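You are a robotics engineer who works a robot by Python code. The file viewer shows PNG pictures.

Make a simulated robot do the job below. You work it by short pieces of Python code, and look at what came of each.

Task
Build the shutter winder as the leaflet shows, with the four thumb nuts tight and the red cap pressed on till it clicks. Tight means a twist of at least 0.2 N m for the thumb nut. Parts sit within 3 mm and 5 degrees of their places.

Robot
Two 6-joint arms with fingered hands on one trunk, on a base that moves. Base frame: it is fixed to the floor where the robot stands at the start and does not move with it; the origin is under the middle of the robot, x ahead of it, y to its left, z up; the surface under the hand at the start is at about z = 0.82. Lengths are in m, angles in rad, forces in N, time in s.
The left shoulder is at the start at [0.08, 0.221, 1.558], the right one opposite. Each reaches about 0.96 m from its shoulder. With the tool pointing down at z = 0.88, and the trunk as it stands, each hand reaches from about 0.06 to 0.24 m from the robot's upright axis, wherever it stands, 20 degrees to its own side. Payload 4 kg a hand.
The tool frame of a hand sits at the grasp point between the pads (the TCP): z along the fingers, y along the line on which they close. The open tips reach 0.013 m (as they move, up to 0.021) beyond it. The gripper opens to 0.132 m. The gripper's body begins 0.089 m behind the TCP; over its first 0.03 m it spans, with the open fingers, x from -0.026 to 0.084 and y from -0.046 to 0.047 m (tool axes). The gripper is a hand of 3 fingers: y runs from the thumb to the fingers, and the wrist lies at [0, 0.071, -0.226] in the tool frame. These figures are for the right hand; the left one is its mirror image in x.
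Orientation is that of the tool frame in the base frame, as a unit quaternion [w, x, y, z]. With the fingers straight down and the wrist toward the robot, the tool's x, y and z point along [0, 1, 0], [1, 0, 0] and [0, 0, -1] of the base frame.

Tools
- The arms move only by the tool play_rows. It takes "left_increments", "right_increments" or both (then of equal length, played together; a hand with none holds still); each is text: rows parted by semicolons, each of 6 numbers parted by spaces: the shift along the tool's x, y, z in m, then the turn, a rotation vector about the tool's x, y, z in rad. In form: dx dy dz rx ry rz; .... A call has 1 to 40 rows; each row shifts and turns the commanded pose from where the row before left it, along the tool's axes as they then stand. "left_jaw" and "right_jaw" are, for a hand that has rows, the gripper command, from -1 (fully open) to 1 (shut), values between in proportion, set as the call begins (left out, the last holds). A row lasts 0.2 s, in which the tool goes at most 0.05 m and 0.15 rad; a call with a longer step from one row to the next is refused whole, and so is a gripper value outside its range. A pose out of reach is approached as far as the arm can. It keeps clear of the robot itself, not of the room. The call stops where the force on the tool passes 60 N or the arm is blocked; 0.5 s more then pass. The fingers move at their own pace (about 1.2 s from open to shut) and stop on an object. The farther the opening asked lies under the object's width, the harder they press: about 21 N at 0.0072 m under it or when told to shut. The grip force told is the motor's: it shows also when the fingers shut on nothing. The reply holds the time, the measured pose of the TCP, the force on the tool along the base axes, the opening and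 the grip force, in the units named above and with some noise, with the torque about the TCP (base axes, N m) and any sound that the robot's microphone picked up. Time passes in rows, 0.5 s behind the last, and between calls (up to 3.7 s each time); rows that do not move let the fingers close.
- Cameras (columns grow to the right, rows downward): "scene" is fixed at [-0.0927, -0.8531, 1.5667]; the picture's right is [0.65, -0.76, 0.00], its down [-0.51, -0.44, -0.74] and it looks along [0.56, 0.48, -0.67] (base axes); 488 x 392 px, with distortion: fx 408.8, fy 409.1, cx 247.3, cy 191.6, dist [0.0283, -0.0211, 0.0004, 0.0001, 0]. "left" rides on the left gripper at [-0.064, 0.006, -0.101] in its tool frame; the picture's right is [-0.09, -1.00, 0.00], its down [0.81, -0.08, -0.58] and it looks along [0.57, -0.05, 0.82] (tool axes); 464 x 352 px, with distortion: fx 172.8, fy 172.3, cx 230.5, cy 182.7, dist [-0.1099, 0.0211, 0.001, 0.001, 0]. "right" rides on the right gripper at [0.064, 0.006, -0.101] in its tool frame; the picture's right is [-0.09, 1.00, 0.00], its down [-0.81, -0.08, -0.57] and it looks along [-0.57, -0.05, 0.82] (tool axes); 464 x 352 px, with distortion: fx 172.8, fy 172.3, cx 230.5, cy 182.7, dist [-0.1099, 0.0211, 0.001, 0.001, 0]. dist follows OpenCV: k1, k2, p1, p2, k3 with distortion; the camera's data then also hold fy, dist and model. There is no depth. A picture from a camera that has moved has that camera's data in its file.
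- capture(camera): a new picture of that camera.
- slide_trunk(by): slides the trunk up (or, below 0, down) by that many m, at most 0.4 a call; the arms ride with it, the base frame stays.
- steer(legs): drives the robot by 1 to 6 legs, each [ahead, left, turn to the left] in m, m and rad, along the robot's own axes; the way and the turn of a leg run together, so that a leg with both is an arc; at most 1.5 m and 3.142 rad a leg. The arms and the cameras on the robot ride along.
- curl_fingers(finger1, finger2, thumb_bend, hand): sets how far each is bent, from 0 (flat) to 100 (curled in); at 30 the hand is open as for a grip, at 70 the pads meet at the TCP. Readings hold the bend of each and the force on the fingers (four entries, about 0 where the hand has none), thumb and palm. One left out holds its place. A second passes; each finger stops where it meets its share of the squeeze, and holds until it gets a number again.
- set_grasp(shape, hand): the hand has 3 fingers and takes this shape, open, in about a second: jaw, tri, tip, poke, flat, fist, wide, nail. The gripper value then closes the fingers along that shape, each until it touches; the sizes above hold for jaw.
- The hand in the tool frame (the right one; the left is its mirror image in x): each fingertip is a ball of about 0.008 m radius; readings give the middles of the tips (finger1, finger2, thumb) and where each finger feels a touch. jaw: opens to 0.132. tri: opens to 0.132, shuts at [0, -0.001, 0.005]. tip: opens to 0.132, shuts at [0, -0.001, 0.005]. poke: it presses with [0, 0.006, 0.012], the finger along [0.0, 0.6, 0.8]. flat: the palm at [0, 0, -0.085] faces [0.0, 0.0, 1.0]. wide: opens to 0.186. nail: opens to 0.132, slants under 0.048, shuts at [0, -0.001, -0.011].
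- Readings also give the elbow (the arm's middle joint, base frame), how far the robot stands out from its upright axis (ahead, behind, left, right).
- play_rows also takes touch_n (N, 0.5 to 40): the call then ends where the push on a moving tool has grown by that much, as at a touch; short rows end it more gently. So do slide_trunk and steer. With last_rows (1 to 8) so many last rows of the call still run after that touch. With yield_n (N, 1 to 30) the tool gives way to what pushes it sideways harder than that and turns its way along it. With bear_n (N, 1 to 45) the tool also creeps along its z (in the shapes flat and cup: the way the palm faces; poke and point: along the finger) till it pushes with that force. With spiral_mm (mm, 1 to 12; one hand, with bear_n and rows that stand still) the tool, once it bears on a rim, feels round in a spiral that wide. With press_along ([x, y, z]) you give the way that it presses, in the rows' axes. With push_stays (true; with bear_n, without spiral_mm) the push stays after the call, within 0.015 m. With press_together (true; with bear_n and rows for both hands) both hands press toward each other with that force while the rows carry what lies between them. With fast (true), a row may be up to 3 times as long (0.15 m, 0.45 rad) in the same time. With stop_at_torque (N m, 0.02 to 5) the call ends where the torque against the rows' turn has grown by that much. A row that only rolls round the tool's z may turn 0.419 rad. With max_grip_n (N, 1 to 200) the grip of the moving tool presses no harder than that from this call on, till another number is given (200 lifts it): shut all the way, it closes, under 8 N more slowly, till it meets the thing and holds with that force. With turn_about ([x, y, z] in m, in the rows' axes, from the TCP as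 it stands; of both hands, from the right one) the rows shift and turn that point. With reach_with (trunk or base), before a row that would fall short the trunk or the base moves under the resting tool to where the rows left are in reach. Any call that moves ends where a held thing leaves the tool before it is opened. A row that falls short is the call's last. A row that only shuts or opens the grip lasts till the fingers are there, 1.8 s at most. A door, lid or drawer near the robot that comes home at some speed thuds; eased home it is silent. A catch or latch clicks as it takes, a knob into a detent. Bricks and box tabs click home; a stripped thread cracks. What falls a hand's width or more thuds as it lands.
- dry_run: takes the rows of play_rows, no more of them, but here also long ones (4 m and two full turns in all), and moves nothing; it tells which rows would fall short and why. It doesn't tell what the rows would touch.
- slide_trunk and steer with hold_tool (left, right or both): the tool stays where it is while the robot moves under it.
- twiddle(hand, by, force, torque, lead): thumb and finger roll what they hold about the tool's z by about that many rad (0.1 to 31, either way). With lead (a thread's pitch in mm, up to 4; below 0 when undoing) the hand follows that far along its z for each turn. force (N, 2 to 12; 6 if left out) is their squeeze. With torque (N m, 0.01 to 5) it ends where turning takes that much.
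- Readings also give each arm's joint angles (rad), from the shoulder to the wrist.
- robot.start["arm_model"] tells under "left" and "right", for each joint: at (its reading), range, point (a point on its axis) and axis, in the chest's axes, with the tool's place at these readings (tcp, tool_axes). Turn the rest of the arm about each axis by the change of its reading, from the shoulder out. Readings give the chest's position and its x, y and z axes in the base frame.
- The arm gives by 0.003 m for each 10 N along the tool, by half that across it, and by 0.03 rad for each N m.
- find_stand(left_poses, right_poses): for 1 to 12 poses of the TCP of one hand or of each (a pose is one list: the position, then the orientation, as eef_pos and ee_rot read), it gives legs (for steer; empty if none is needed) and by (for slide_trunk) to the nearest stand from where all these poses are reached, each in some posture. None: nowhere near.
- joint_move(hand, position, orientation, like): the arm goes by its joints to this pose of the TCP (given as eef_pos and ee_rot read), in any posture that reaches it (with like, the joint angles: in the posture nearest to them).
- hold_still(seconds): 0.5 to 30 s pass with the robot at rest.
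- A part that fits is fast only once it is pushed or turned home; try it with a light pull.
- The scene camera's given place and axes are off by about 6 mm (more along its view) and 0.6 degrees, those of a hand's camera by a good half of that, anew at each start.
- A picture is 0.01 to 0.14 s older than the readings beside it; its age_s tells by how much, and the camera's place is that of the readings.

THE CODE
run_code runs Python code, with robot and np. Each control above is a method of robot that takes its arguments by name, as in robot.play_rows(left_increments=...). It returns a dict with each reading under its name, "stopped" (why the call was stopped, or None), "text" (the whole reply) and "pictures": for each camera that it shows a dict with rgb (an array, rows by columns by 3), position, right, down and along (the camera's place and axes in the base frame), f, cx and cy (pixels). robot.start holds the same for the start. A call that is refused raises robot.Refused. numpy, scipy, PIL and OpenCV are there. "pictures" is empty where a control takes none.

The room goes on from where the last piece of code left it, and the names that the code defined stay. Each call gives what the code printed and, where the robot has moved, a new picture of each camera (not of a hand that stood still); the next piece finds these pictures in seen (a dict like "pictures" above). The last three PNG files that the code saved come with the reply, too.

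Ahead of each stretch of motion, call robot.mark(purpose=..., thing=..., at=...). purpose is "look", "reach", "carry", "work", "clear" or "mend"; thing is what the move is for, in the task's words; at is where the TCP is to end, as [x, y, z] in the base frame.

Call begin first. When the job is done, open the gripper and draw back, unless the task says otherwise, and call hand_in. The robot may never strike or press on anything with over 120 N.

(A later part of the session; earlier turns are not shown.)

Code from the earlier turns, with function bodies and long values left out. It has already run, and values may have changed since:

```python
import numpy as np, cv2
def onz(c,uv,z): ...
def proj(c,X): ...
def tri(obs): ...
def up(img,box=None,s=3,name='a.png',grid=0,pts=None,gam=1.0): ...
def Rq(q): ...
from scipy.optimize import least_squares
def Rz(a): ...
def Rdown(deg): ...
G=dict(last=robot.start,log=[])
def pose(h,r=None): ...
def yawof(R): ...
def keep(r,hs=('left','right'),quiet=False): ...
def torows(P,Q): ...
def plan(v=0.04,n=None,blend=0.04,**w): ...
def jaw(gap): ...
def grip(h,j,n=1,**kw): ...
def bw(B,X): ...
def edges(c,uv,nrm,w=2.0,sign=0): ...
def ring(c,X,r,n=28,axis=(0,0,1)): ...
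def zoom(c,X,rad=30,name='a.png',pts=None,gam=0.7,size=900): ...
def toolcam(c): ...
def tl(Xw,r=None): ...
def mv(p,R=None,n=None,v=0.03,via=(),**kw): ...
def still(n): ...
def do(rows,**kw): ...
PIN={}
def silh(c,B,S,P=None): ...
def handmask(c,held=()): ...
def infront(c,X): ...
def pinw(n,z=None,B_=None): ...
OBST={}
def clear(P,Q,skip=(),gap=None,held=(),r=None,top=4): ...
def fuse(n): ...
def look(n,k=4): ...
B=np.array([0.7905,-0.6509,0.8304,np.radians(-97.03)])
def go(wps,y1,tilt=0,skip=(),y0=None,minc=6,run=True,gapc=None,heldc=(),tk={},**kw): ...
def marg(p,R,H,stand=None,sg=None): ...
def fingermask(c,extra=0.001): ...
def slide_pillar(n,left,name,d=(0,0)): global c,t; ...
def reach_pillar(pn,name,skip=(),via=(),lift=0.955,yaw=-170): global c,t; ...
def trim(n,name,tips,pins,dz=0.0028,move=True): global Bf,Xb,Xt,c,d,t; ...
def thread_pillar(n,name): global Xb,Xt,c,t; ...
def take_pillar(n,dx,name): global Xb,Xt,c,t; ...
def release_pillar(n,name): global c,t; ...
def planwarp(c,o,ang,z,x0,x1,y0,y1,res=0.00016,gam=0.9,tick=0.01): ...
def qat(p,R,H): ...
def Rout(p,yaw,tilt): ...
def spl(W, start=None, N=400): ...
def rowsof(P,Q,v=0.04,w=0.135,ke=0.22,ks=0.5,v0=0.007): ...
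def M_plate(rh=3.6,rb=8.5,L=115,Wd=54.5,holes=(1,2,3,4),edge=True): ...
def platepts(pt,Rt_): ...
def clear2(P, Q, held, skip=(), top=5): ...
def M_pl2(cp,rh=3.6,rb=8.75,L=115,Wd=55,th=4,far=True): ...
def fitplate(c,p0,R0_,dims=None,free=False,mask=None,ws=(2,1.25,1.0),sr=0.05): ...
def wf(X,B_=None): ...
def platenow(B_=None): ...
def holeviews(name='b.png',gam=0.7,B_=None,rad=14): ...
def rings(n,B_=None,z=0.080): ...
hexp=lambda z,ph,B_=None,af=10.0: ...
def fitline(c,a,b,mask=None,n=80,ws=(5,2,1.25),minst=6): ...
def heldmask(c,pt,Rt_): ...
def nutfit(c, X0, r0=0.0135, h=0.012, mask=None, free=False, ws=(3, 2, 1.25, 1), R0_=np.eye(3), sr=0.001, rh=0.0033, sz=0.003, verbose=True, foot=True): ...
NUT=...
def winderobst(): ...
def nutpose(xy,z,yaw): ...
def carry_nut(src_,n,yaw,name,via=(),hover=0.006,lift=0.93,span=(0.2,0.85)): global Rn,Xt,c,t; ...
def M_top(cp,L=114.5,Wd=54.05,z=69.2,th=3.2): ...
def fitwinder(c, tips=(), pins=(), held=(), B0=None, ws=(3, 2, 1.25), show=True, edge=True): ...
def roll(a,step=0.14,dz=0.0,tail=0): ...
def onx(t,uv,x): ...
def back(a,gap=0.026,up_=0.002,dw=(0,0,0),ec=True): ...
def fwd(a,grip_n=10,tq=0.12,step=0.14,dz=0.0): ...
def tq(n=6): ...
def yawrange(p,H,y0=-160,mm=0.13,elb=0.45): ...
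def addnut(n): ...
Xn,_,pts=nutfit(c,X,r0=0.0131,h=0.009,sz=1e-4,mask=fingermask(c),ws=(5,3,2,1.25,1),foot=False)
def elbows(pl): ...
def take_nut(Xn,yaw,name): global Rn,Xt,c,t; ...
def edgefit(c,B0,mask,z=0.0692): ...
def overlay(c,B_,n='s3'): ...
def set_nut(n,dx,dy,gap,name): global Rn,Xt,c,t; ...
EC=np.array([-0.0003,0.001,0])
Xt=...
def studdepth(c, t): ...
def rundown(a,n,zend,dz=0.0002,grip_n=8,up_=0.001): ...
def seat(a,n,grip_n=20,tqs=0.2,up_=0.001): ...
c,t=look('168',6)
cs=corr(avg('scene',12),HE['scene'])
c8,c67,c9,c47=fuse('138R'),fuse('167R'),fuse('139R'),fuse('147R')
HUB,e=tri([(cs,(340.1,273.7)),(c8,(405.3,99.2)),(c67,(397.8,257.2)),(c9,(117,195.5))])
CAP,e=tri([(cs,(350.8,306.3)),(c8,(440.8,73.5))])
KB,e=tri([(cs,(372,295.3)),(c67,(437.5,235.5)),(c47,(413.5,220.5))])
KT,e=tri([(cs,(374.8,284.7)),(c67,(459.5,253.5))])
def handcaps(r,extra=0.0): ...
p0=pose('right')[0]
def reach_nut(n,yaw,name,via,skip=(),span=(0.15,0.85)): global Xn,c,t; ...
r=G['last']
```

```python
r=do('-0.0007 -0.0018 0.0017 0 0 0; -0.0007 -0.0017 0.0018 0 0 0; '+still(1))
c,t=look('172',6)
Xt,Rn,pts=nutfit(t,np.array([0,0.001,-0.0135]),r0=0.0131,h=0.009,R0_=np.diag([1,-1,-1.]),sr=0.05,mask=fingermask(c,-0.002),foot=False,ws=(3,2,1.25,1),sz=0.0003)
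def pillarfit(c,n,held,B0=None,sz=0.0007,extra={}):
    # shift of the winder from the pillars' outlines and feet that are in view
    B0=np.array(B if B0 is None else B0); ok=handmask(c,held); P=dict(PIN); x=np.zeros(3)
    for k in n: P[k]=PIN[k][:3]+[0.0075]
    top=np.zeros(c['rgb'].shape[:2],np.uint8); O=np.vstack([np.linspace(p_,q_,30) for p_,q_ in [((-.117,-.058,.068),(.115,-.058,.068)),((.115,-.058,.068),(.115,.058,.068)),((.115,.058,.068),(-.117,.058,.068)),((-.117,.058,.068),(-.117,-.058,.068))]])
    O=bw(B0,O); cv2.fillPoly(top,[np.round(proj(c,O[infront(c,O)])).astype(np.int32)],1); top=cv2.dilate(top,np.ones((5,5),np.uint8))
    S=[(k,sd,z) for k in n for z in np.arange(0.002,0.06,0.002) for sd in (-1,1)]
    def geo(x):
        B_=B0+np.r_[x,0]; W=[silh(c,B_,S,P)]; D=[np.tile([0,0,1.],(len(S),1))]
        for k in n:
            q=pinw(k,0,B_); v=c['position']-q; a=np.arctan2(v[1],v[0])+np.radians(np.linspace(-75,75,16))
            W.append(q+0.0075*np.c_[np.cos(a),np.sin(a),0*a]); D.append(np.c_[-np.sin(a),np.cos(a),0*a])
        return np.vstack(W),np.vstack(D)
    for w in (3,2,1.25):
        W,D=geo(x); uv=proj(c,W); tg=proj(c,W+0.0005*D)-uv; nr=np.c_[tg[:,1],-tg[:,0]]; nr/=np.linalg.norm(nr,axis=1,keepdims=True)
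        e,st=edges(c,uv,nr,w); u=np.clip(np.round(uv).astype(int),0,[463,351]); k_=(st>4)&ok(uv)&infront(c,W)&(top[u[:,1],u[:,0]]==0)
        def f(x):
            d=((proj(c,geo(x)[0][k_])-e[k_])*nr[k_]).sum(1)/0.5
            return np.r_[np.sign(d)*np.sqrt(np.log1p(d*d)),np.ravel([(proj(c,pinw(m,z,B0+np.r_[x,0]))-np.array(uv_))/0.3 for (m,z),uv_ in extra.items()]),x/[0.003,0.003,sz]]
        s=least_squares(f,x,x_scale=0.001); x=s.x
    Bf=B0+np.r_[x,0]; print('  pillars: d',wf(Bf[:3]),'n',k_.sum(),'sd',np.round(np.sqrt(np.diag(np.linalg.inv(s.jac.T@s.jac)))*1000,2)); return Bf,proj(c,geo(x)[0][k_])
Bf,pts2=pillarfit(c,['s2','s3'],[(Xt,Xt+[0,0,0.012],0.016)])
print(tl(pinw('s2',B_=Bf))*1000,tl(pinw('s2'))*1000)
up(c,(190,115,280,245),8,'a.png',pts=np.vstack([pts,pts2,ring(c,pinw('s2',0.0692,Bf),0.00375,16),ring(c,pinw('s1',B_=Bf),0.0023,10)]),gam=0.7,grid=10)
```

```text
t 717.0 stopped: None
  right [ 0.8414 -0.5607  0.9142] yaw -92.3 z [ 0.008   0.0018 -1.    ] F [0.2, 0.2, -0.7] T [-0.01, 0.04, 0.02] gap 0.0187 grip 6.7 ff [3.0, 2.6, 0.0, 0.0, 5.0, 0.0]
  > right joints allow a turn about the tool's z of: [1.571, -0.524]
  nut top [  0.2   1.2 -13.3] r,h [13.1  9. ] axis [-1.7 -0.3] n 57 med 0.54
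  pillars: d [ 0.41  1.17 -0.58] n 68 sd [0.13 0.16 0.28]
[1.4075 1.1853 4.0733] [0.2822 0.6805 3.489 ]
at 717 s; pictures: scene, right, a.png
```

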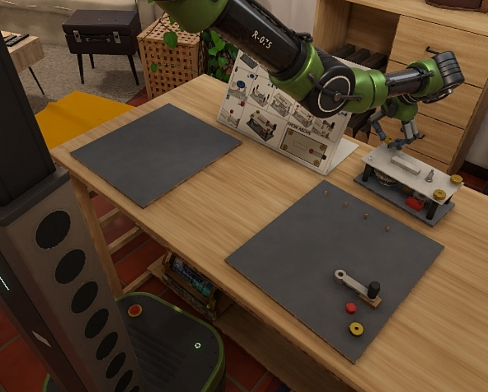

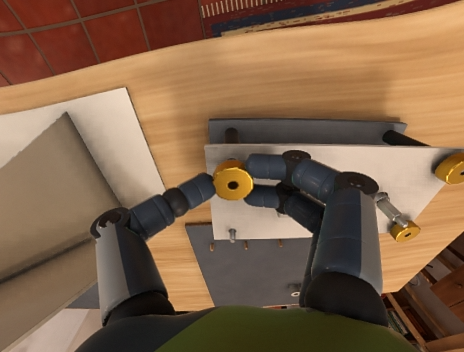

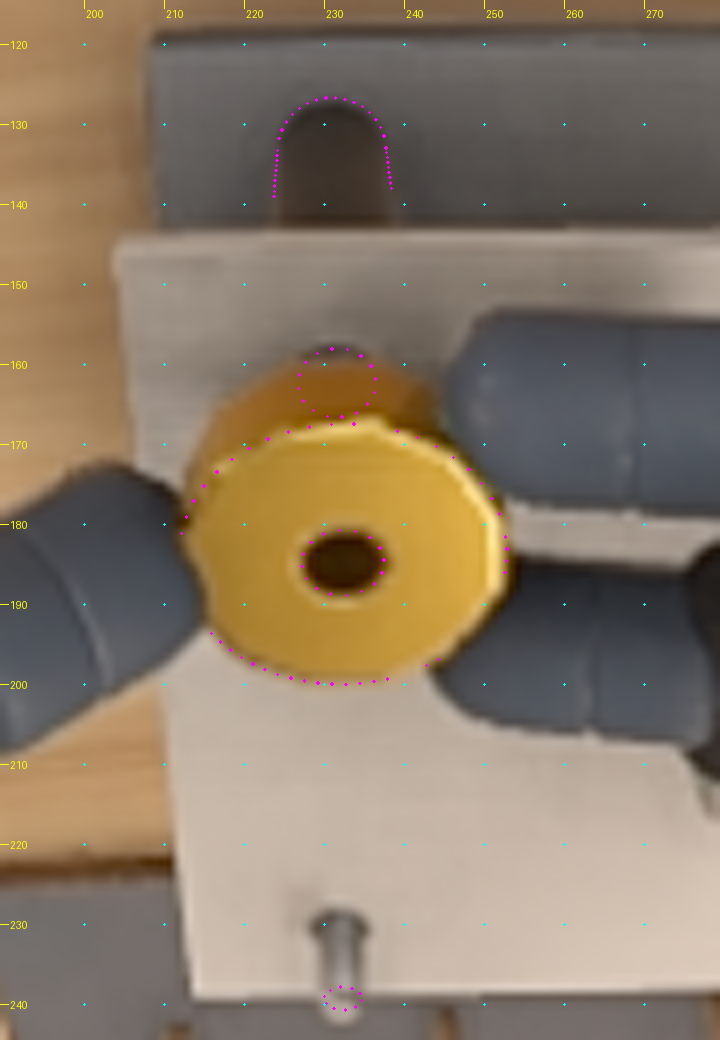

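```python
def start_nut(n,dx,dy,gap,a,name):
    global c,t
    z0=pose('right')[0][2]; tot=gap+0.0075-0.001; k=int(np.ceil(tot/0.002))
    r=do('%.5f %.5f 0.001 0 0 0; '%(dx,dy)+'; '.join(['0 0 %.5f 0 0 0'%(tot/k)]*k),touch_n=2); dn=z0-r['right_eef_pos'][2]; print(r['right_fingertips'],r.get('right_touch'),'down',dn*1000)
    c,t=look(name+'a',4); X,dd=studdepth(c,t); print(X,dd)
    if dn>gap+0.005 and X[2]>-15.5:
        robot.mark(purpose='work',thing='thumb nut',at=[float(x) for x in pinw(n,0.069)])
        r=do(roll(a,0.14),bear_n=3,stop_at_torque=0.12,turn_about=[float(x) for x in EC]); print(r['right_fingertips'],r.get('right_touch'),r['right_joint angles'])
        c,t=look(name,6); print(studdepth(c,t))
    print('stud in hand',tl(pinw(n))*1000); zoom(t,[0,0,0],45,'a.png',gam=0.8)
EC=np.array([0.0,0.001,0])
start_nut('s2',0.0001,0.0,0.0038,1.5,'173')
```

```text
t 718.8 stopped: None
  right [ 0.8407 -0.5608  0.9047] yaw -92.3 z [ 0.004   0.0019 -1.    ] F [0.5, 0.2, -1.3] T [0.01, 0.02, -0.02] gap 0.0187 grip 6.9 ff [3.0, 2.4, 0.0, 0.1, 5.1, 0.0]
  > right joints allow a turn about the tool's z of: [1.571, -0.349]
[[0.0119, 0.0176, -0.011], [-0.0116, 0.0152, -0.0115], [-0.0001, -0.0178, -0.0123]] [[0.0079, 0.013, -0.0109], [-0.0069, 0.0102, -0.0108], [0.0005, -0.01, -0.0115]] down 9.188454631811616
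[ -0.5   1.2 -12.3] -3.7
t 721.7 stopped: None
  right [ 0.8431 -0.5604  0.9021] yaw -178.1 z [ 0.0013  0.0043 -1.    ] F [3.0, 1.3, 2.7] T [-0.05, -0.01, 0.02] gap 0.0186 grip 6.8 ff [2.7, 3.4, 0.1, 0.1, 7.1, 0.0]
  > right joints allow a turn about the tool's z of: [0.175, -1.745]
[[0.0123, 0.0173, -0.0101], [-0.0121, 0.0139, -0.0117], [0.0002, -0.0176, -0.0131]] [[0.0082, 0.0134, -0.0115], [-0.008, 0.0105, -0.0119], [0.0009, -0.0128, -0.0127]] [0.508, 0.428, 0.0, 1.25, 0.26, -1.019, 2.742]
(array([ -1.2,   0.7, -12.3]), -1.3)
stud in hand [ 0.9436  1.0893 -8.6915]
at 722 s; pictures: scene, right, a.png
```

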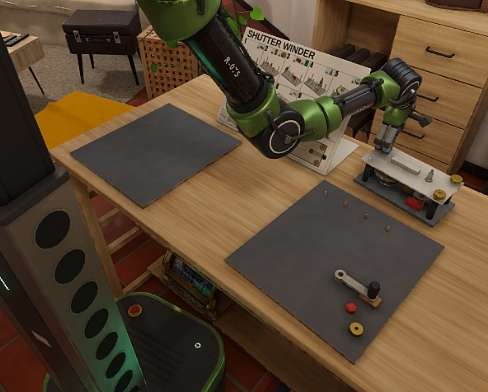

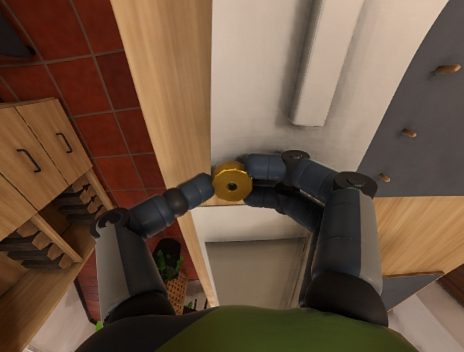

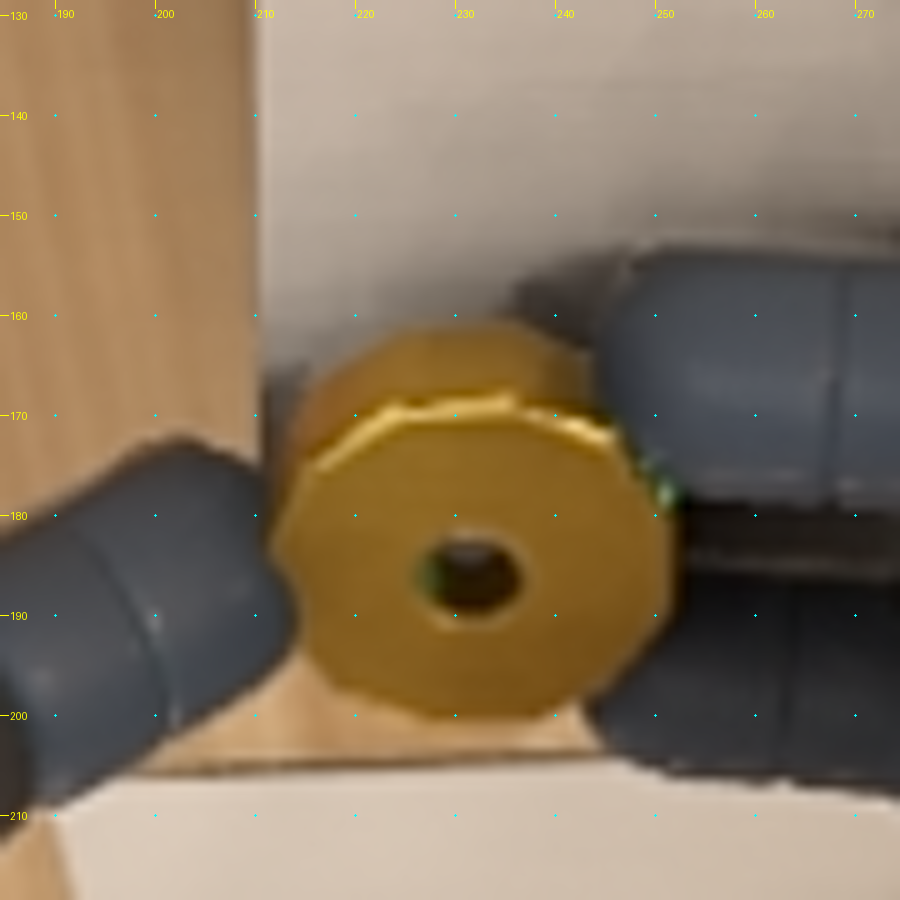

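```python
c52=fuse('152R'); t52=toolcam(c52)
up(c52,(240,140,400,230),8,'a.png',grid=10,gam=0.6)
print(c52['state']['right_fingertips'])
print('DIP',onx(t52,(303,156.5),0.0205),'PIP',onx(t52,(362,185),0.022))
for uv in [(291,123),(322,127)]: q=onz(c,uv,B[2]+0.0812); print(wf(q),np.linalg.norm((q-pinw('s2'))[:2]))
```

```text
[[0.0128, 0.021, -0.0111], [-0.0126, 0.0221, -0.0097], [-0.0003, -0.023, -0.0129]]
DIP [ 0.0205  0.041  -0.0207] PIP [ 0.022   0.0544 -0.051 ]
[-54.93  10.66  81.2 ] 0.049659101141507296
[-55.51  -7.57  81.2 ] 0.06182521329296523
at 722 s; pictures: a.png
```

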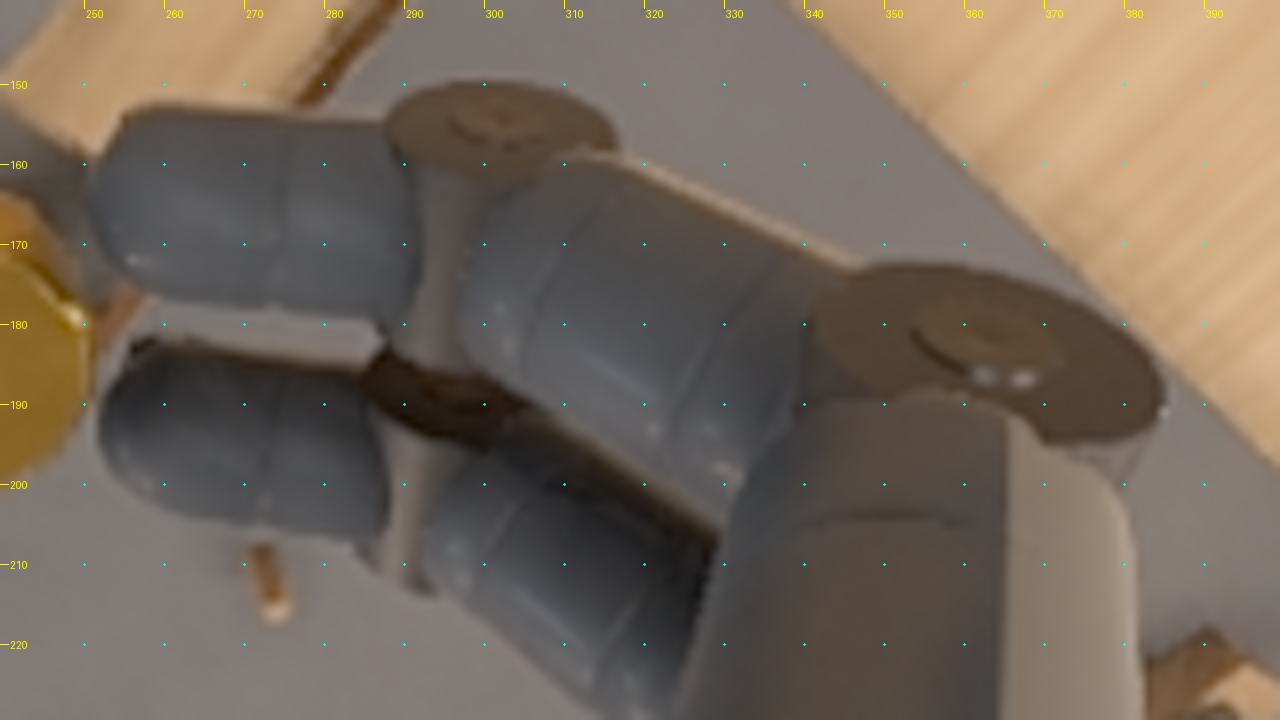

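```python
r=rundown(1.5,6,0.9003,up_=0.002)
c,t=look('174',6); X,dd=studdepth(c,t); print(X,dd); zoom(t,[0,0,0],45,'a.png',gam=0.8)
```

```text
0 back [0.8399, -0.5604, 0.8996] -92 F [0.8, -0.5, -0.5] | fwd [0.8428, -0.5599, 0.8982] -178 F [2.1, 3.2, -0.4] Tz 0.04 gap 0.0145  
1 back [0.8403, -0.5601, 0.9003] -92 F [-0.3, -0.2, -0.9] | fwd [0.843, -0.5615, 0.9002] -178 F [2.9, -1.1, -0.2] Tz 0.02 gap 0.0142  
2 back [0.841, -0.5594, 0.9] -92 F [0.1, 0.6, 0.7] | fwd [0.8421, -0.5627, 0.8989] -178 F [1.2, 0.2, -0.5] Tz 0.0 gap 0.012  
3 back [0.8408, -0.5602, 0.8997] -92 F [0.5, 1.0, -0.2] | fwd [0.8406, -0.5578, 0.8998] -109 F [-1.0, 3.5, 0.8] Tz -0.04 gap 0.0187  stopped in row 5 (right hand): the torque grew by the amount asked; the commanded pose is now the measured one
[  0.6   2.9 -14. ] -0.6
at 754 s; pictures: scene, right, a.png
```

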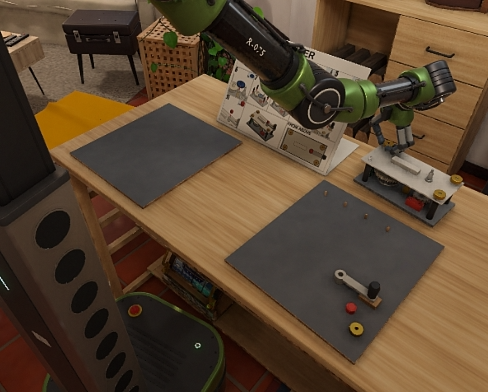

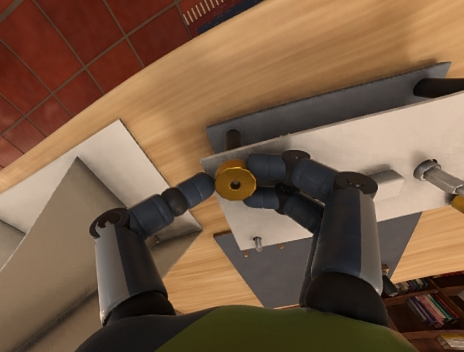

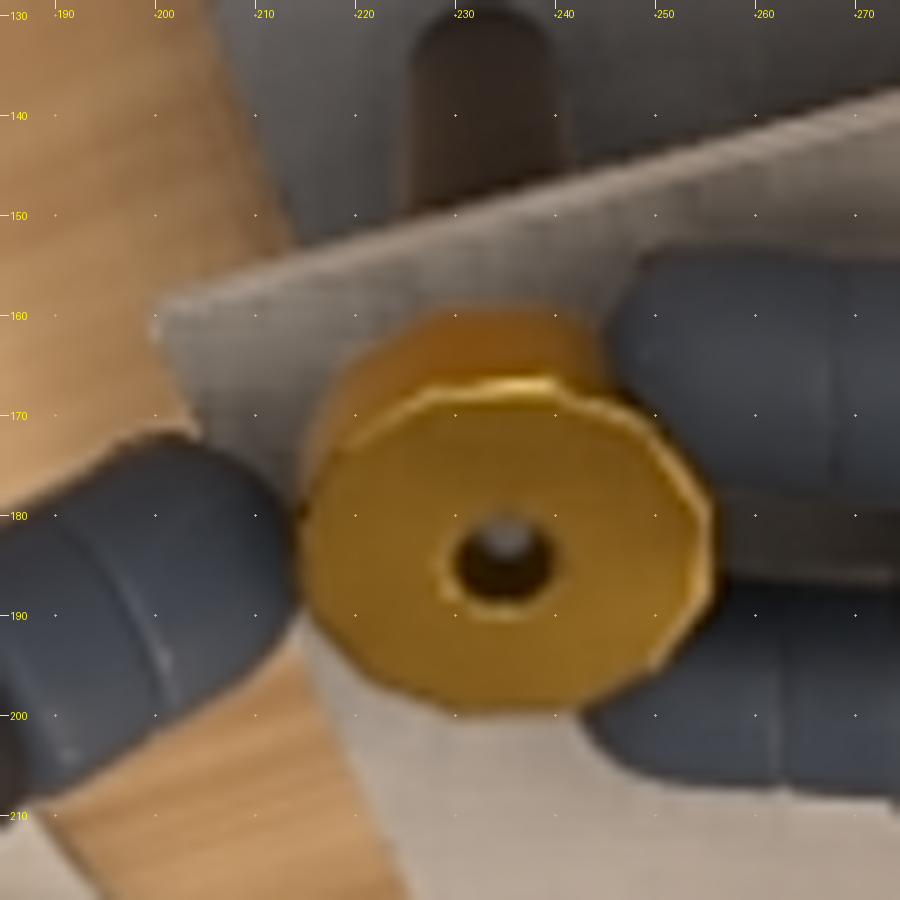

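```python
for r in G['log'][-9:]:
    print(r['t'],r['right_eef_pos'],'%.0f'%yawof(Rq(r['right_ee_rot'])),r['right_ft_force'],r['right_torque'],r['right_finger forces'],r['right_fingertips'],r.get('right_touch'),np.round(tl(pinw('s2'),r)*1000,1))
Bf,pts2=pillarfit(c,['s2','s3'],[(X/1000,X/1000+[0,0,0.012],0.016)]); print(tl(pinw('s2',B_=Bf))*1000)
up(c,(200,140,420,260),5,'a.png',grid=10,gam=0.7)
```

```text
721.7 [0.8431, -0.5604, 0.9021] -178 [3.0, 1.3, 2.7] [-0.05, -0.01, 0.02] [2.7, 3.4, 0.1, 0.1, 7.1, 0.0] [[0.0123, 0.0173, -0.0101], [-0.0121, 0.0139, -0.0117], [0.0002, -0.0176, -0.0131]] [[0.0082, 0.0134, -0.0115], [-0.008, 0.0105, -0.0119], [0.0009, -0.0128, -0.0127]] [ 1.   1.3 -8.3]
724.9 [0.8399, -0.5604, 0.8996] -92 [0.8, -0.5, -0.5] [0.0, 0.0, 0.01] [0.2, 0.1, 0.0, 0.1, 0.0, 0.1] [[0.0121, 0.0205, -0.0106], [-0.0118, 0.021, -0.011], [0.0001, -0.0222, -0.0122]] None [  2.    1.  -10.8]
728.2 [0.8428, -0.5599, 0.8982] -178 [2.1, 3.2, -0.4] [-0.03, 0.04, 0.04] [2.6, 2.5, 0.0, 0.0, 7.0, 0.0] [[0.0124, 0.0158, -0.0106], [-0.0127, 0.0128, -0.0108], [0.0005, -0.0163, -0.0135]] [[0.0104, 0.0113, -0.0108], [-0.008, 0.01, -0.0112], [0.0008, -0.0115, -0.0129]] [  1.5   1.  -12.2]
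731.5 [0.8403, -0.5601, 0.9003] -92 [-0.3, -0.2, -0.9] [0.0, 0.02, 0.02] [0.0, 0.0, 0.0, 0.1, 0.1, 0.0] [[0.0122, 0.021, -0.011], [-0.0117, 0.0204, -0.0104], [0.0008, -0.0217, -0.0122]] None [  1.6   1.3 -10.1]
735.2 [0.843, -0.5615, 0.9002] -178 [2.9, -1.1, -0.2] [-0.02, 0.05, 0.02] [3.4, 1.5, 0.0, 0.0, 5.8, 0.0] [[0.0119, 0.0143, -0.0111], [-0.0124, 0.0129, -0.012], [-0.0001, -0.0145, -0.0136]] [[0.0096, 0.01, -0.0106], [-0.0082, 0.0097, -0.0122], [-0.0004, -0.0107, -0.0131]] [ -0.1   1.1 -10.2]
738.4 [0.841, -0.5594, 0.9] -92 [0.1, 0.6, 0.7] [0.0, 0.0, 0.01] [0.0, 0.0, 0.1, 0.0, 0.0, 0.0] [[0.0123, 0.0213, -0.0111], [-0.0116, 0.0209, -0.011], [0.0004, -0.0223, -0.0117]] None [  0.9   2.  -10.4]
741.9 [0.8421, -0.5627, 0.8989] -178 [1.2, 0.2, -0.5] [0.0, -0.02, 0.0] [1.8, 1.7, 0.0, 0.0, 3.6, 0.1] [[0.0118, 0.0112, -0.0116], [-0.0126, 0.011, -0.0114], [-0.0004, -0.0158, -0.0126]] [[0.0082, 0.0092, -0.0121], [-0.0093, 0.0086, -0.0114], [0.0003, -0.0126, -0.0128]] [ -1.2   0.2 -11.5]
745.2 [0.8408, -0.5602, 0.8997] -92 [0.5, 1.0, -0.2] [-0.02, -0.03, -0.03] [0.1, 0.1, 0.0, 0.0, 0.0, 0.0] [[0.0121, 0.0207, -0.0107], [-0.0116, 0.0215, -0.0105], [0.0005, -0.0219, -0.0118]] None [  1.1   1.3 -10.7]
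751.5 [0.8406, -0.5578, 0.8998] -109 [-1.0, 3.5, 0.8] [0.01, -0.07, -0.04] [2.9, 2.8, 0.1, 0.0, 7.4, 0.0] [[0.011, 0.0177, -0.0117], [-0.0125, 0.0142, -0.0118], [-0.0006, -0.0186, -0.0118]] [[0.0092, 0.0139, -0.0117], [-0.007, 0.0105, -0.0115], [0.0057, -0.0172, -0.002]] [  2.3   3.1 -10.6]
  pillars: d [-0.08  0.51  0.31] n 66 sd [0.09 0.12 0.2 ]
[  2.7354   3.0476 -10.9716]
at 754 s; pictures: a.png
```

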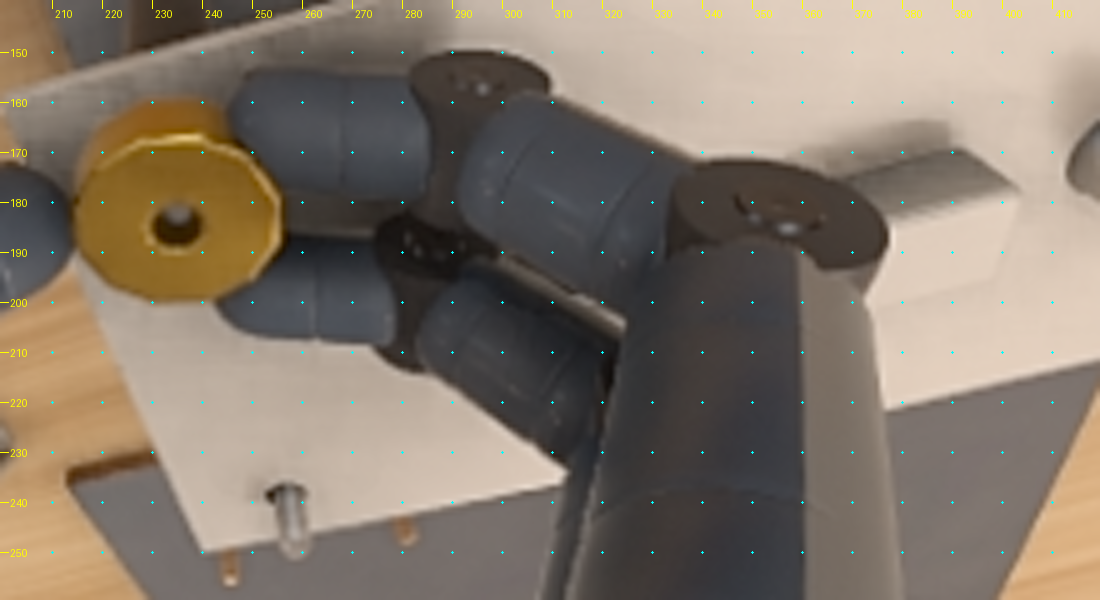

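```python
robot.mark(purpose='work',thing='thumb nut',at=[float(x) for x in pinw('s2',0.0705)])
def recentre(n,yaw,z,B_=None,gap=0.026):
    R=Rdown(yaw); p=np.r_[pinw(n,B_=B_)[:2],z]-R@EC; P,Q=plan(right=[(p,R)],v=0.03)['right']
    return do('0 0 0 0 0 0; '+torows(P,Q),right_jaw=jaw(gap))
r=recentre('s2',-92,0.9012,Bf); print(tl(pinw('s2',B_=Bf))*1000)
r=fwd(1.5,grip_n=8,tq=0.13)
if not r['stopped']: r=rundown(1.5,4,0.9008,dz=0.0001,up_=0.002)
c,t=look('175',6); X,dd=studdepth(c,t); print(X,dd); zoom(t,[0,0,0],45,'a.png',gam=0.8)
```

```text
t 757.5 stopped: None
  right [ 0.8413 -0.5619  0.8998] yaw -91.8 z [-0.006  -0.0019 -1.    ] F [0.2, 0.5, 0.1] T [0.03, 0.0, -0.01] gap 0.0245 grip 0.0 ff [0.0, 0.0, 0.0, 0.0, 0.2, 0.0]
  > right joints allow a turn about the tool's z of: [1.571, -0.349]
[  0.9612  -0.4206 -10.9187]
t 761.2 stopped: None
  right [ 0.8429 -0.5619  0.8994] yaw -177.7 z [ 0.0028  0.0001 -1.    ] F [0.8, 1.4, 0.2] T [0.01, 0.0, 0.03] gap 0.0162 grip 8.2 ff [3.0, 3.6, 0.0, 0.0, 6.4, 0.0]
  > right joints allow a turn about the tool's z of: [0.175, -1.745]
   [[0.0119, 0.0156, -0.011], [-0.0115, 0.0142, -0.0113], [-0.0005, -0.0169, -0.0118]] [[0.0089, 0.0119, -0.0122], [-0.0096, 0.0109, -0.0111], [-0.0001, -0.0119, -0.0126]]
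0 back [0.8406, -0.5614, 0.9004] -92 F [0.7, 0.7, 0.2] | fwd [0.8436, -0.5626, 0.9008] -178 F [0.0, 2.5, 0.4] Tz 0.04 gap 0.0183  
1 back [0.841, -0.5609, 0.9003] -92 F [0.2, -0.3, -0.9] | fwd [0.8424, -0.5622, 0.9005] -178 F [0.8, 0.9, -0.1] Tz 0.02 gap 0.0161  
2 back [0.8416, -0.5612, 0.8989] -91 F [-0.5, -0.3, -0.2] | fwd [0.8417, -0.5613, 0.8992] -177 F [-0.8, 0.7, 0.8] Tz 0.0 gap 0.0184  
3 back [0.841, -0.5608, 0.9009] -92 F [0.6, 0.8, 0.9] | fwd [0.8424, -0.5618, 0.9009] -177 F [-1.2, 1.5, -0.3] Tz 0.07 gap 0.018  
[ -2.3   1.2 -11.6] 0.6
at 788 s; pictures: scene, right, a.png
```

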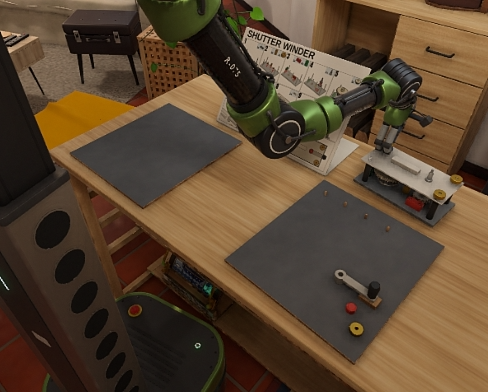

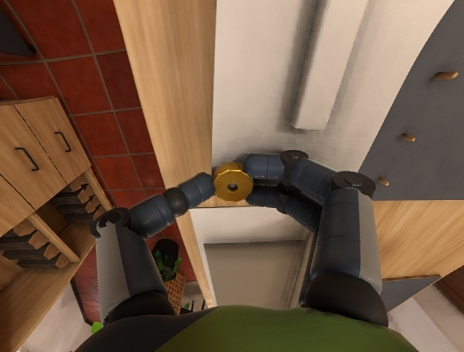

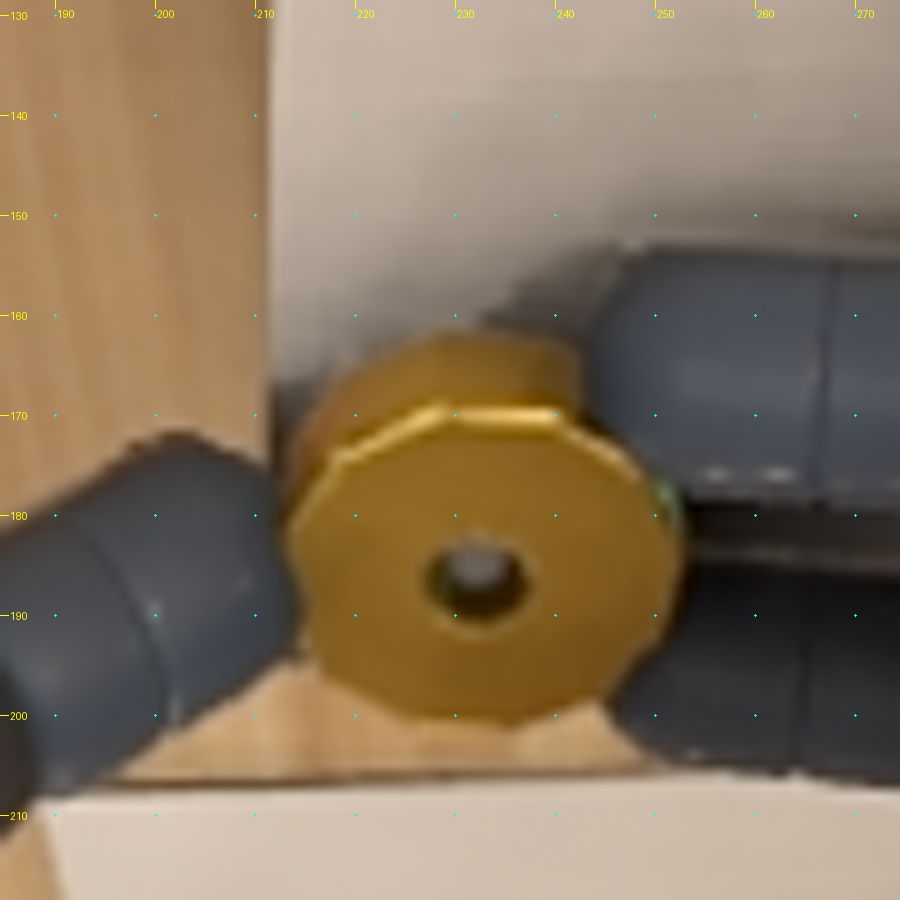

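```python
r=rundown(1.5,3,0.9008,dz=0.0,up_=0.002)
if not r['stopped']: r=seat(1.5,4,up_=0.002)
c,t=look('176',6); X,dd=studdepth(c,t); print(X,dd); zoom(t,[0,0,0],45,'a.png',gam=0.8)
```

```text
0 back [0.8415, -0.5616, 0.9022] -92 F [0.6, 0.3, 0.0] | fwd [0.842, -0.5619, 0.9004] -177 F [0.8, 3.0, -0.9] Tz 0.01 gap 0.0183  
1 back [0.8417, -0.5611, 0.9004] -92 F [0.3, 0.4, -1.1] | fwd [0.8432, -0.5632, 0.9008] -177 F [0.0, 0.2, 0.6] Tz 0.05 gap 0.0152  
2 back [0.841, -0.5619, 0.9007] -92 F [-0.1, -0.9, 0.7] | fwd [0.8415, -0.562, 0.9009] -177 F [-5.5, 0.1, 0.0] Tz 0.06 gap 0.0157  
0 back [0.8409, -0.5615, 0.9008] -91 F [-0.6, 1.1, -0.4] | fwd [0.843, -0.5614, 0.899] -177 F [-1.6, 2.1, 0.8] Tz 0.04 gap 0.0169 20.3  
1 back [0.8419, -0.5621, 0.8999] -91 F [-0.2, 0.9, -0.3] | fwd [0.8428, -0.5615, 0.8973] -150 F [1.2, -1.6, 0.2] Tz 0.1 gap 0.0151 20.0  stopped in row 10 (right hand): the torque grew by the amount asked; the commanded pose is now the measured one
[[0.0116, 0.0144, -0.0107], [-0.0115, 0.0145, -0.0121], [0.0001, -0.016, -0.0127]] [[0.0086, 0.0114, -0.0113], [-0.0082, 0.0115, -0.0115], [0.0009, -0.0116, -0.0131]]
[ -3.3   0.7 -11.3] 1.2
at 822 s; pictures: scene, right, a.png
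```

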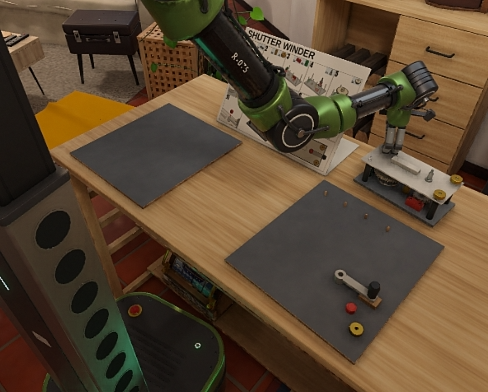

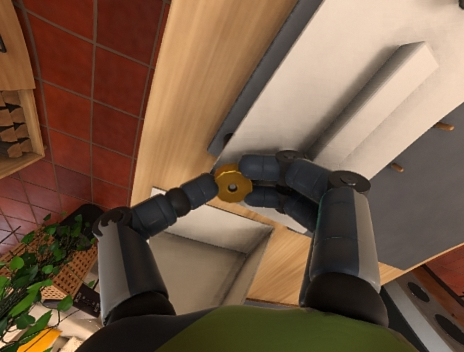

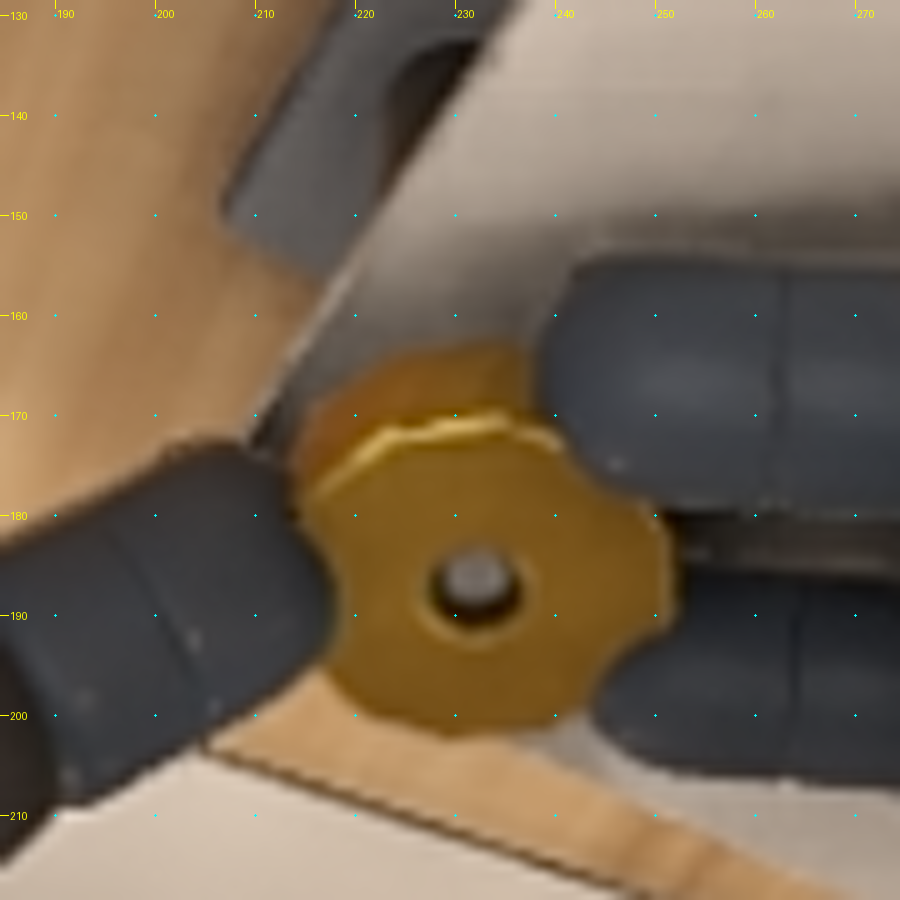

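```python
r=do(roll(0.48,0.04),stop_at_torque=0.26); print('  ',r['right_fingertips'],r.get('right_touch'),r['right_joint angles'])
T=tq(4)
c,t=look('177',6); zoom(t,[0,0,0],45,'a.png',gam=0.8)
```

```text
t 827.2 stopped: None
  right [ 0.8433 -0.5636  0.8993] yaw -177.1 z [-0.0028 -0.0001 -1.    ] F [0.0, -6.3, -0.3] T [0.06, 0.02, 0.15] gap 0.015 grip 19.6 ff [9.6, 12.8, 0.1, 0.1, 15.1, 0.1]
  > right joints allow a turn about the tool's z of: [0.175, -1.745]
   [[0.0116, 0.0117, -0.0104], [-0.0119, 0.0158, -0.0114], [0.0001, -0.016, -0.0127]] [[0.0068, 0.011, -0.0106], [-0.0102, 0.0121, -0.0112], [-0.0017, -0.0115, -0.013]] [0.513, 0.435, 0.0, 1.236, 0.272, -1.023, 2.712]
  torque [0.072 0.055 0.15 ] z: [0.13 0.15 0.16 0.16] F [ 0.46 -7.75  0.05]
at 829 s; pictures: scene, right, a.png
```

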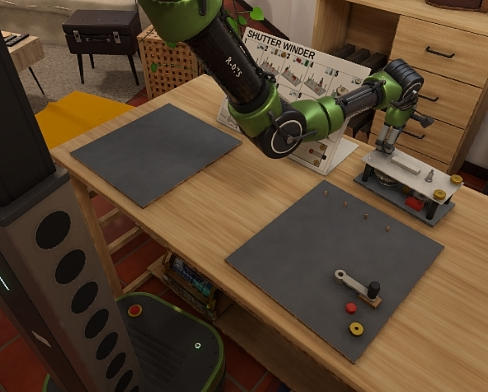

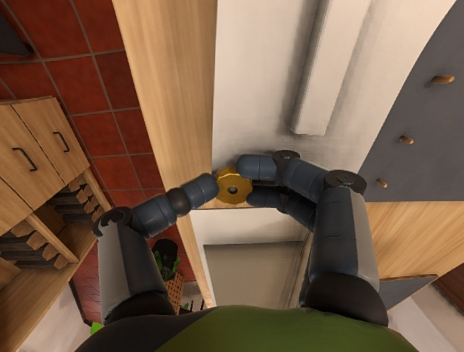

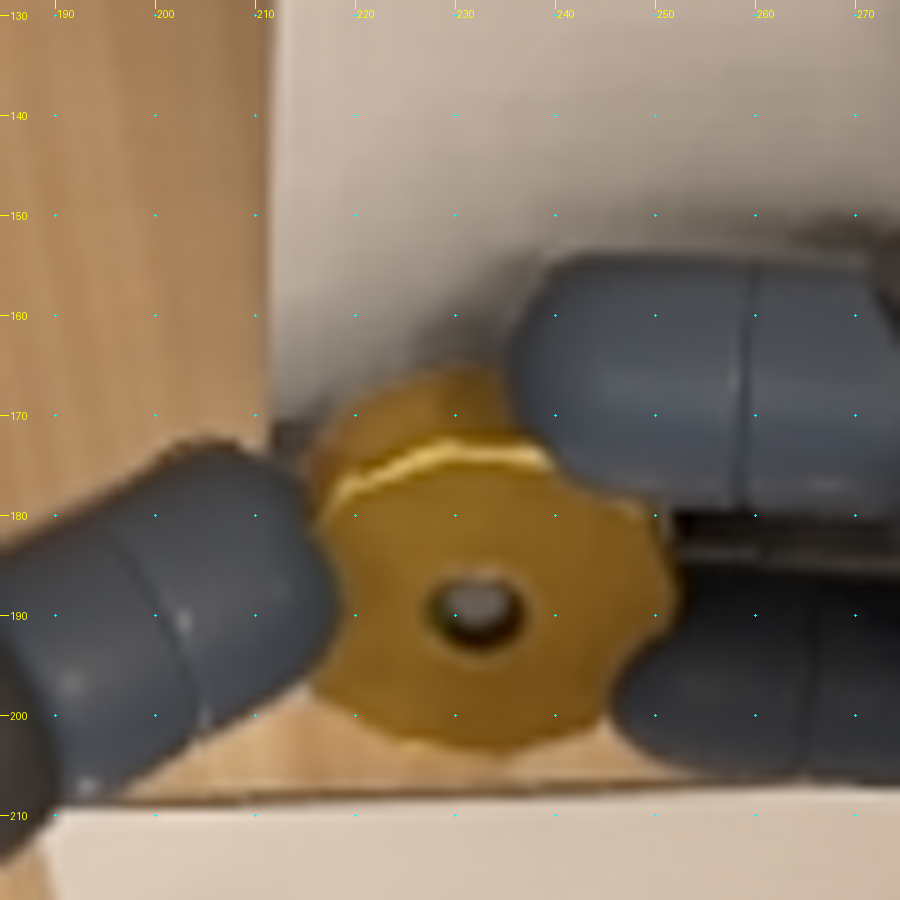

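```python
EC=np.array([0.0003,0.001,0])
r=grip('right',jaw(0.026),1); print(r['right_fingertips'],tl(pinw('s2',B_=Bf))*1000)
p,R=pose('right'); Rg=Rdown(-115); pg=np.r_[pinw('s2',B_=Bf)[:2],0.9005]-Rg@EC
r=mv(pg,Rg,via=[((p+pg)/2+[0,0,0.003],Rdown(-146),0.1)],v=0.04); 
c,t=look('178',4); X,dd=studdepth(c,t); print(X,dd,tl(pinw('s2',B_=Bf))*1000); zoom(t,[0,0,0],45,'a.png',gam=0.8)
```

```text
t 831.9 stopped: None
  right [ 0.8429 -0.5639  0.8995] yaw -177.2 z [-0.0042 -0.0015 -1.    ] F [-0.7, -0.4, 0.6] T [0.03, 0.01, 0.03] gap 0.0256 grip 0.0 ff [0.1, 0.0, 0.1, 0.0, 0.0, 0.0]
  > right joints allow a turn about the tool's z of: [0.175, -1.745]
[[0.0124, 0.021, -0.0112], [-0.0118, 0.0208, -0.0109], [0.0, -0.0224, -0.0117]] [ -2.4198   0.4914 -11.2131]
  check right rows 12 minmargin 0.31 endmargin 0.51 maxerr 0.0000 maxdq 0.14 q [ 0.58  0.65  0.    0.87  0.7  -1.5   1.58]
t 834.8 stopped: None
  right [ 0.8432 -0.5598  0.9009] yaw -115.2 z [-0.0004 -0.002  -1.    ] F [-0.5, -0.9, -0.4] T [-0.01, -0.05, -0.02] gap 0.0256 grip 0.2 ff [0.2, 0.0, 0.1, 0.0, 0.0, 0.0]
  > right joints allow a turn about the tool's z of: [1.222, -0.698]
  err right [0.7092 0.6565 0.4   ] mm [-0.1119  0.0248 -0.1819] deg
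[ -0.6   2.9 -11.6] 1.5 [ -0.1822   2.5566 -10.1885]
at 835 s; pictures: scene, right, a.png
```

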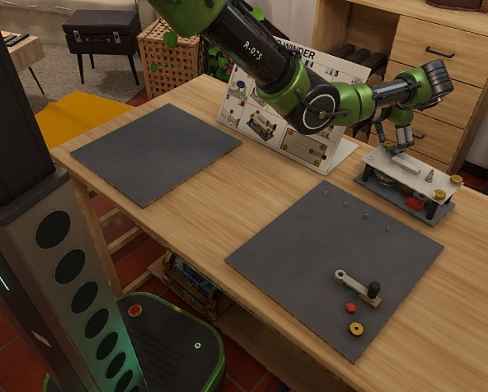

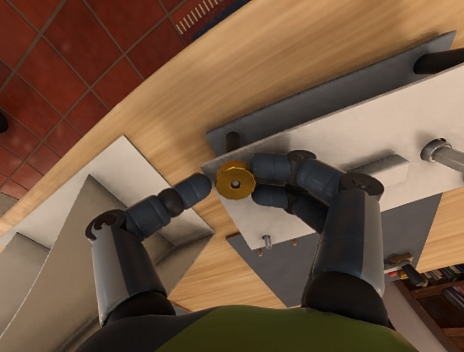

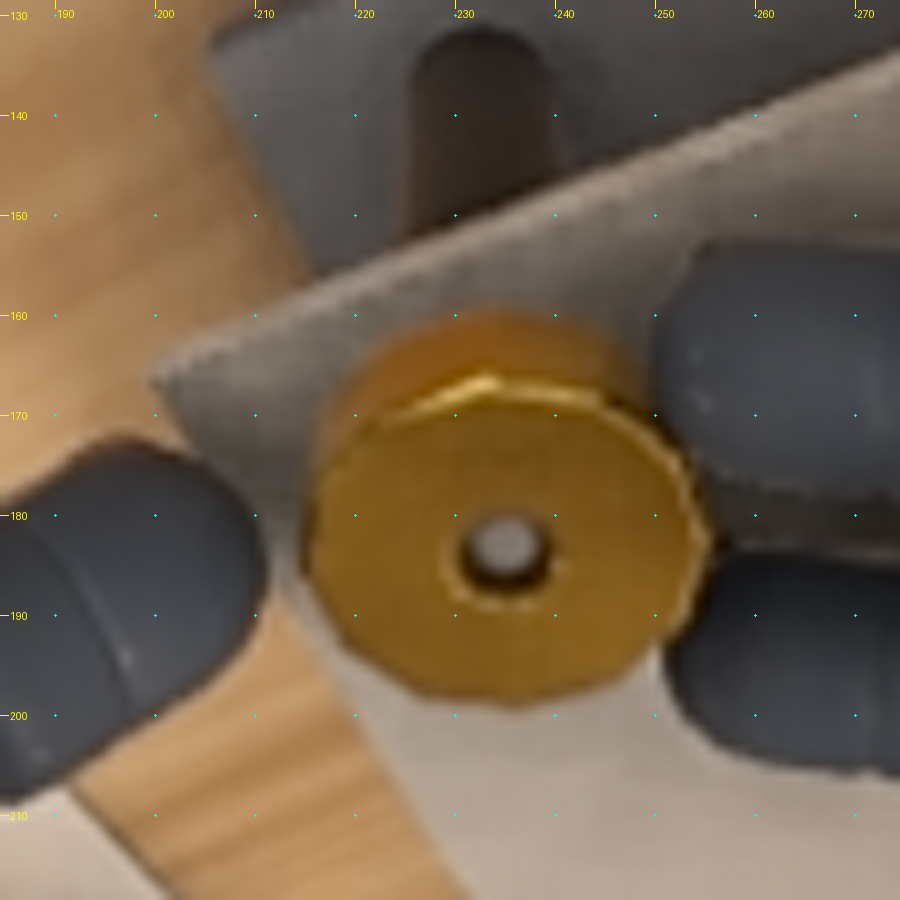

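```python
r=do('0 0.0012 0.0006 0 0 0')
r=do('0 0 0 0 0 0; '+roll(0.8,0.06),right_jaw=1,max_grip_n=20,stop_at_torque=0.3,turn_about=[0.0,0.0013,0.0]); print('  ',r['right_fingertips'],r.get('right_touch'),r['right_joint angles'])
T=tq(4)
c,t=look('179',6); zoom(t,[0,0,0],45,'a.png',gam=0.8)
```

```text
t 835.2 stopped: None
  right [ 0.8428 -0.5603  0.9005] yaw -115.2 z [-0.0024 -0.0015 -1.    ] F [-0.3, -0.1, 0.1] T [-0.02, 0.0, 0.0] gap 0.0256 grip 0.1 ff [0.1, 0.0, 0.0, 0.0, 0.0, 0.0]
  > right joints allow a turn about the tool's z of: [1.222, -0.698]
t 837.2 stopped: stopped in row 6 (right hand): the torque grew by the amount asked; the commanded pose is now the measured one
  right [ 0.8423 -0.5601  0.8985] yaw -127.2 z [-0.0032 -0.0032 -1.    ] F [0.3, 1.2, 0.9] T [-0.05, 0.03, 0.29] gap 0.0144 grip 20.0 ff [15.0, 7.1, 0.1, 0.0, 18.7, 0.0]
  > right joints allow a turn about the tool's z of: [1.047, -0.873]
  > stopped in row 6 (right hand): the torque grew by the amount asked; the commanded pose is now the measured one
   [[0.012, 0.0151, -0.0125], [-0.0113, 0.0141, -0.0119], [0.0003, -0.0156, -0.0121]] [[0.0092, 0.013, -0.0116], [-0.0101, 0.0118, -0.0127], [0.0012, -0.0117, -0.0127]] [0.578, 0.578, 0.0, 1.002, 0.677, -1.407, 1.785]
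  torque [-0.023  0.01   0.285] z: [0.28 0.3  0.27 0.29] F [ 0.42  0.88 -0.1 ]
at 839 s; pictures: scene, right, a.png
```

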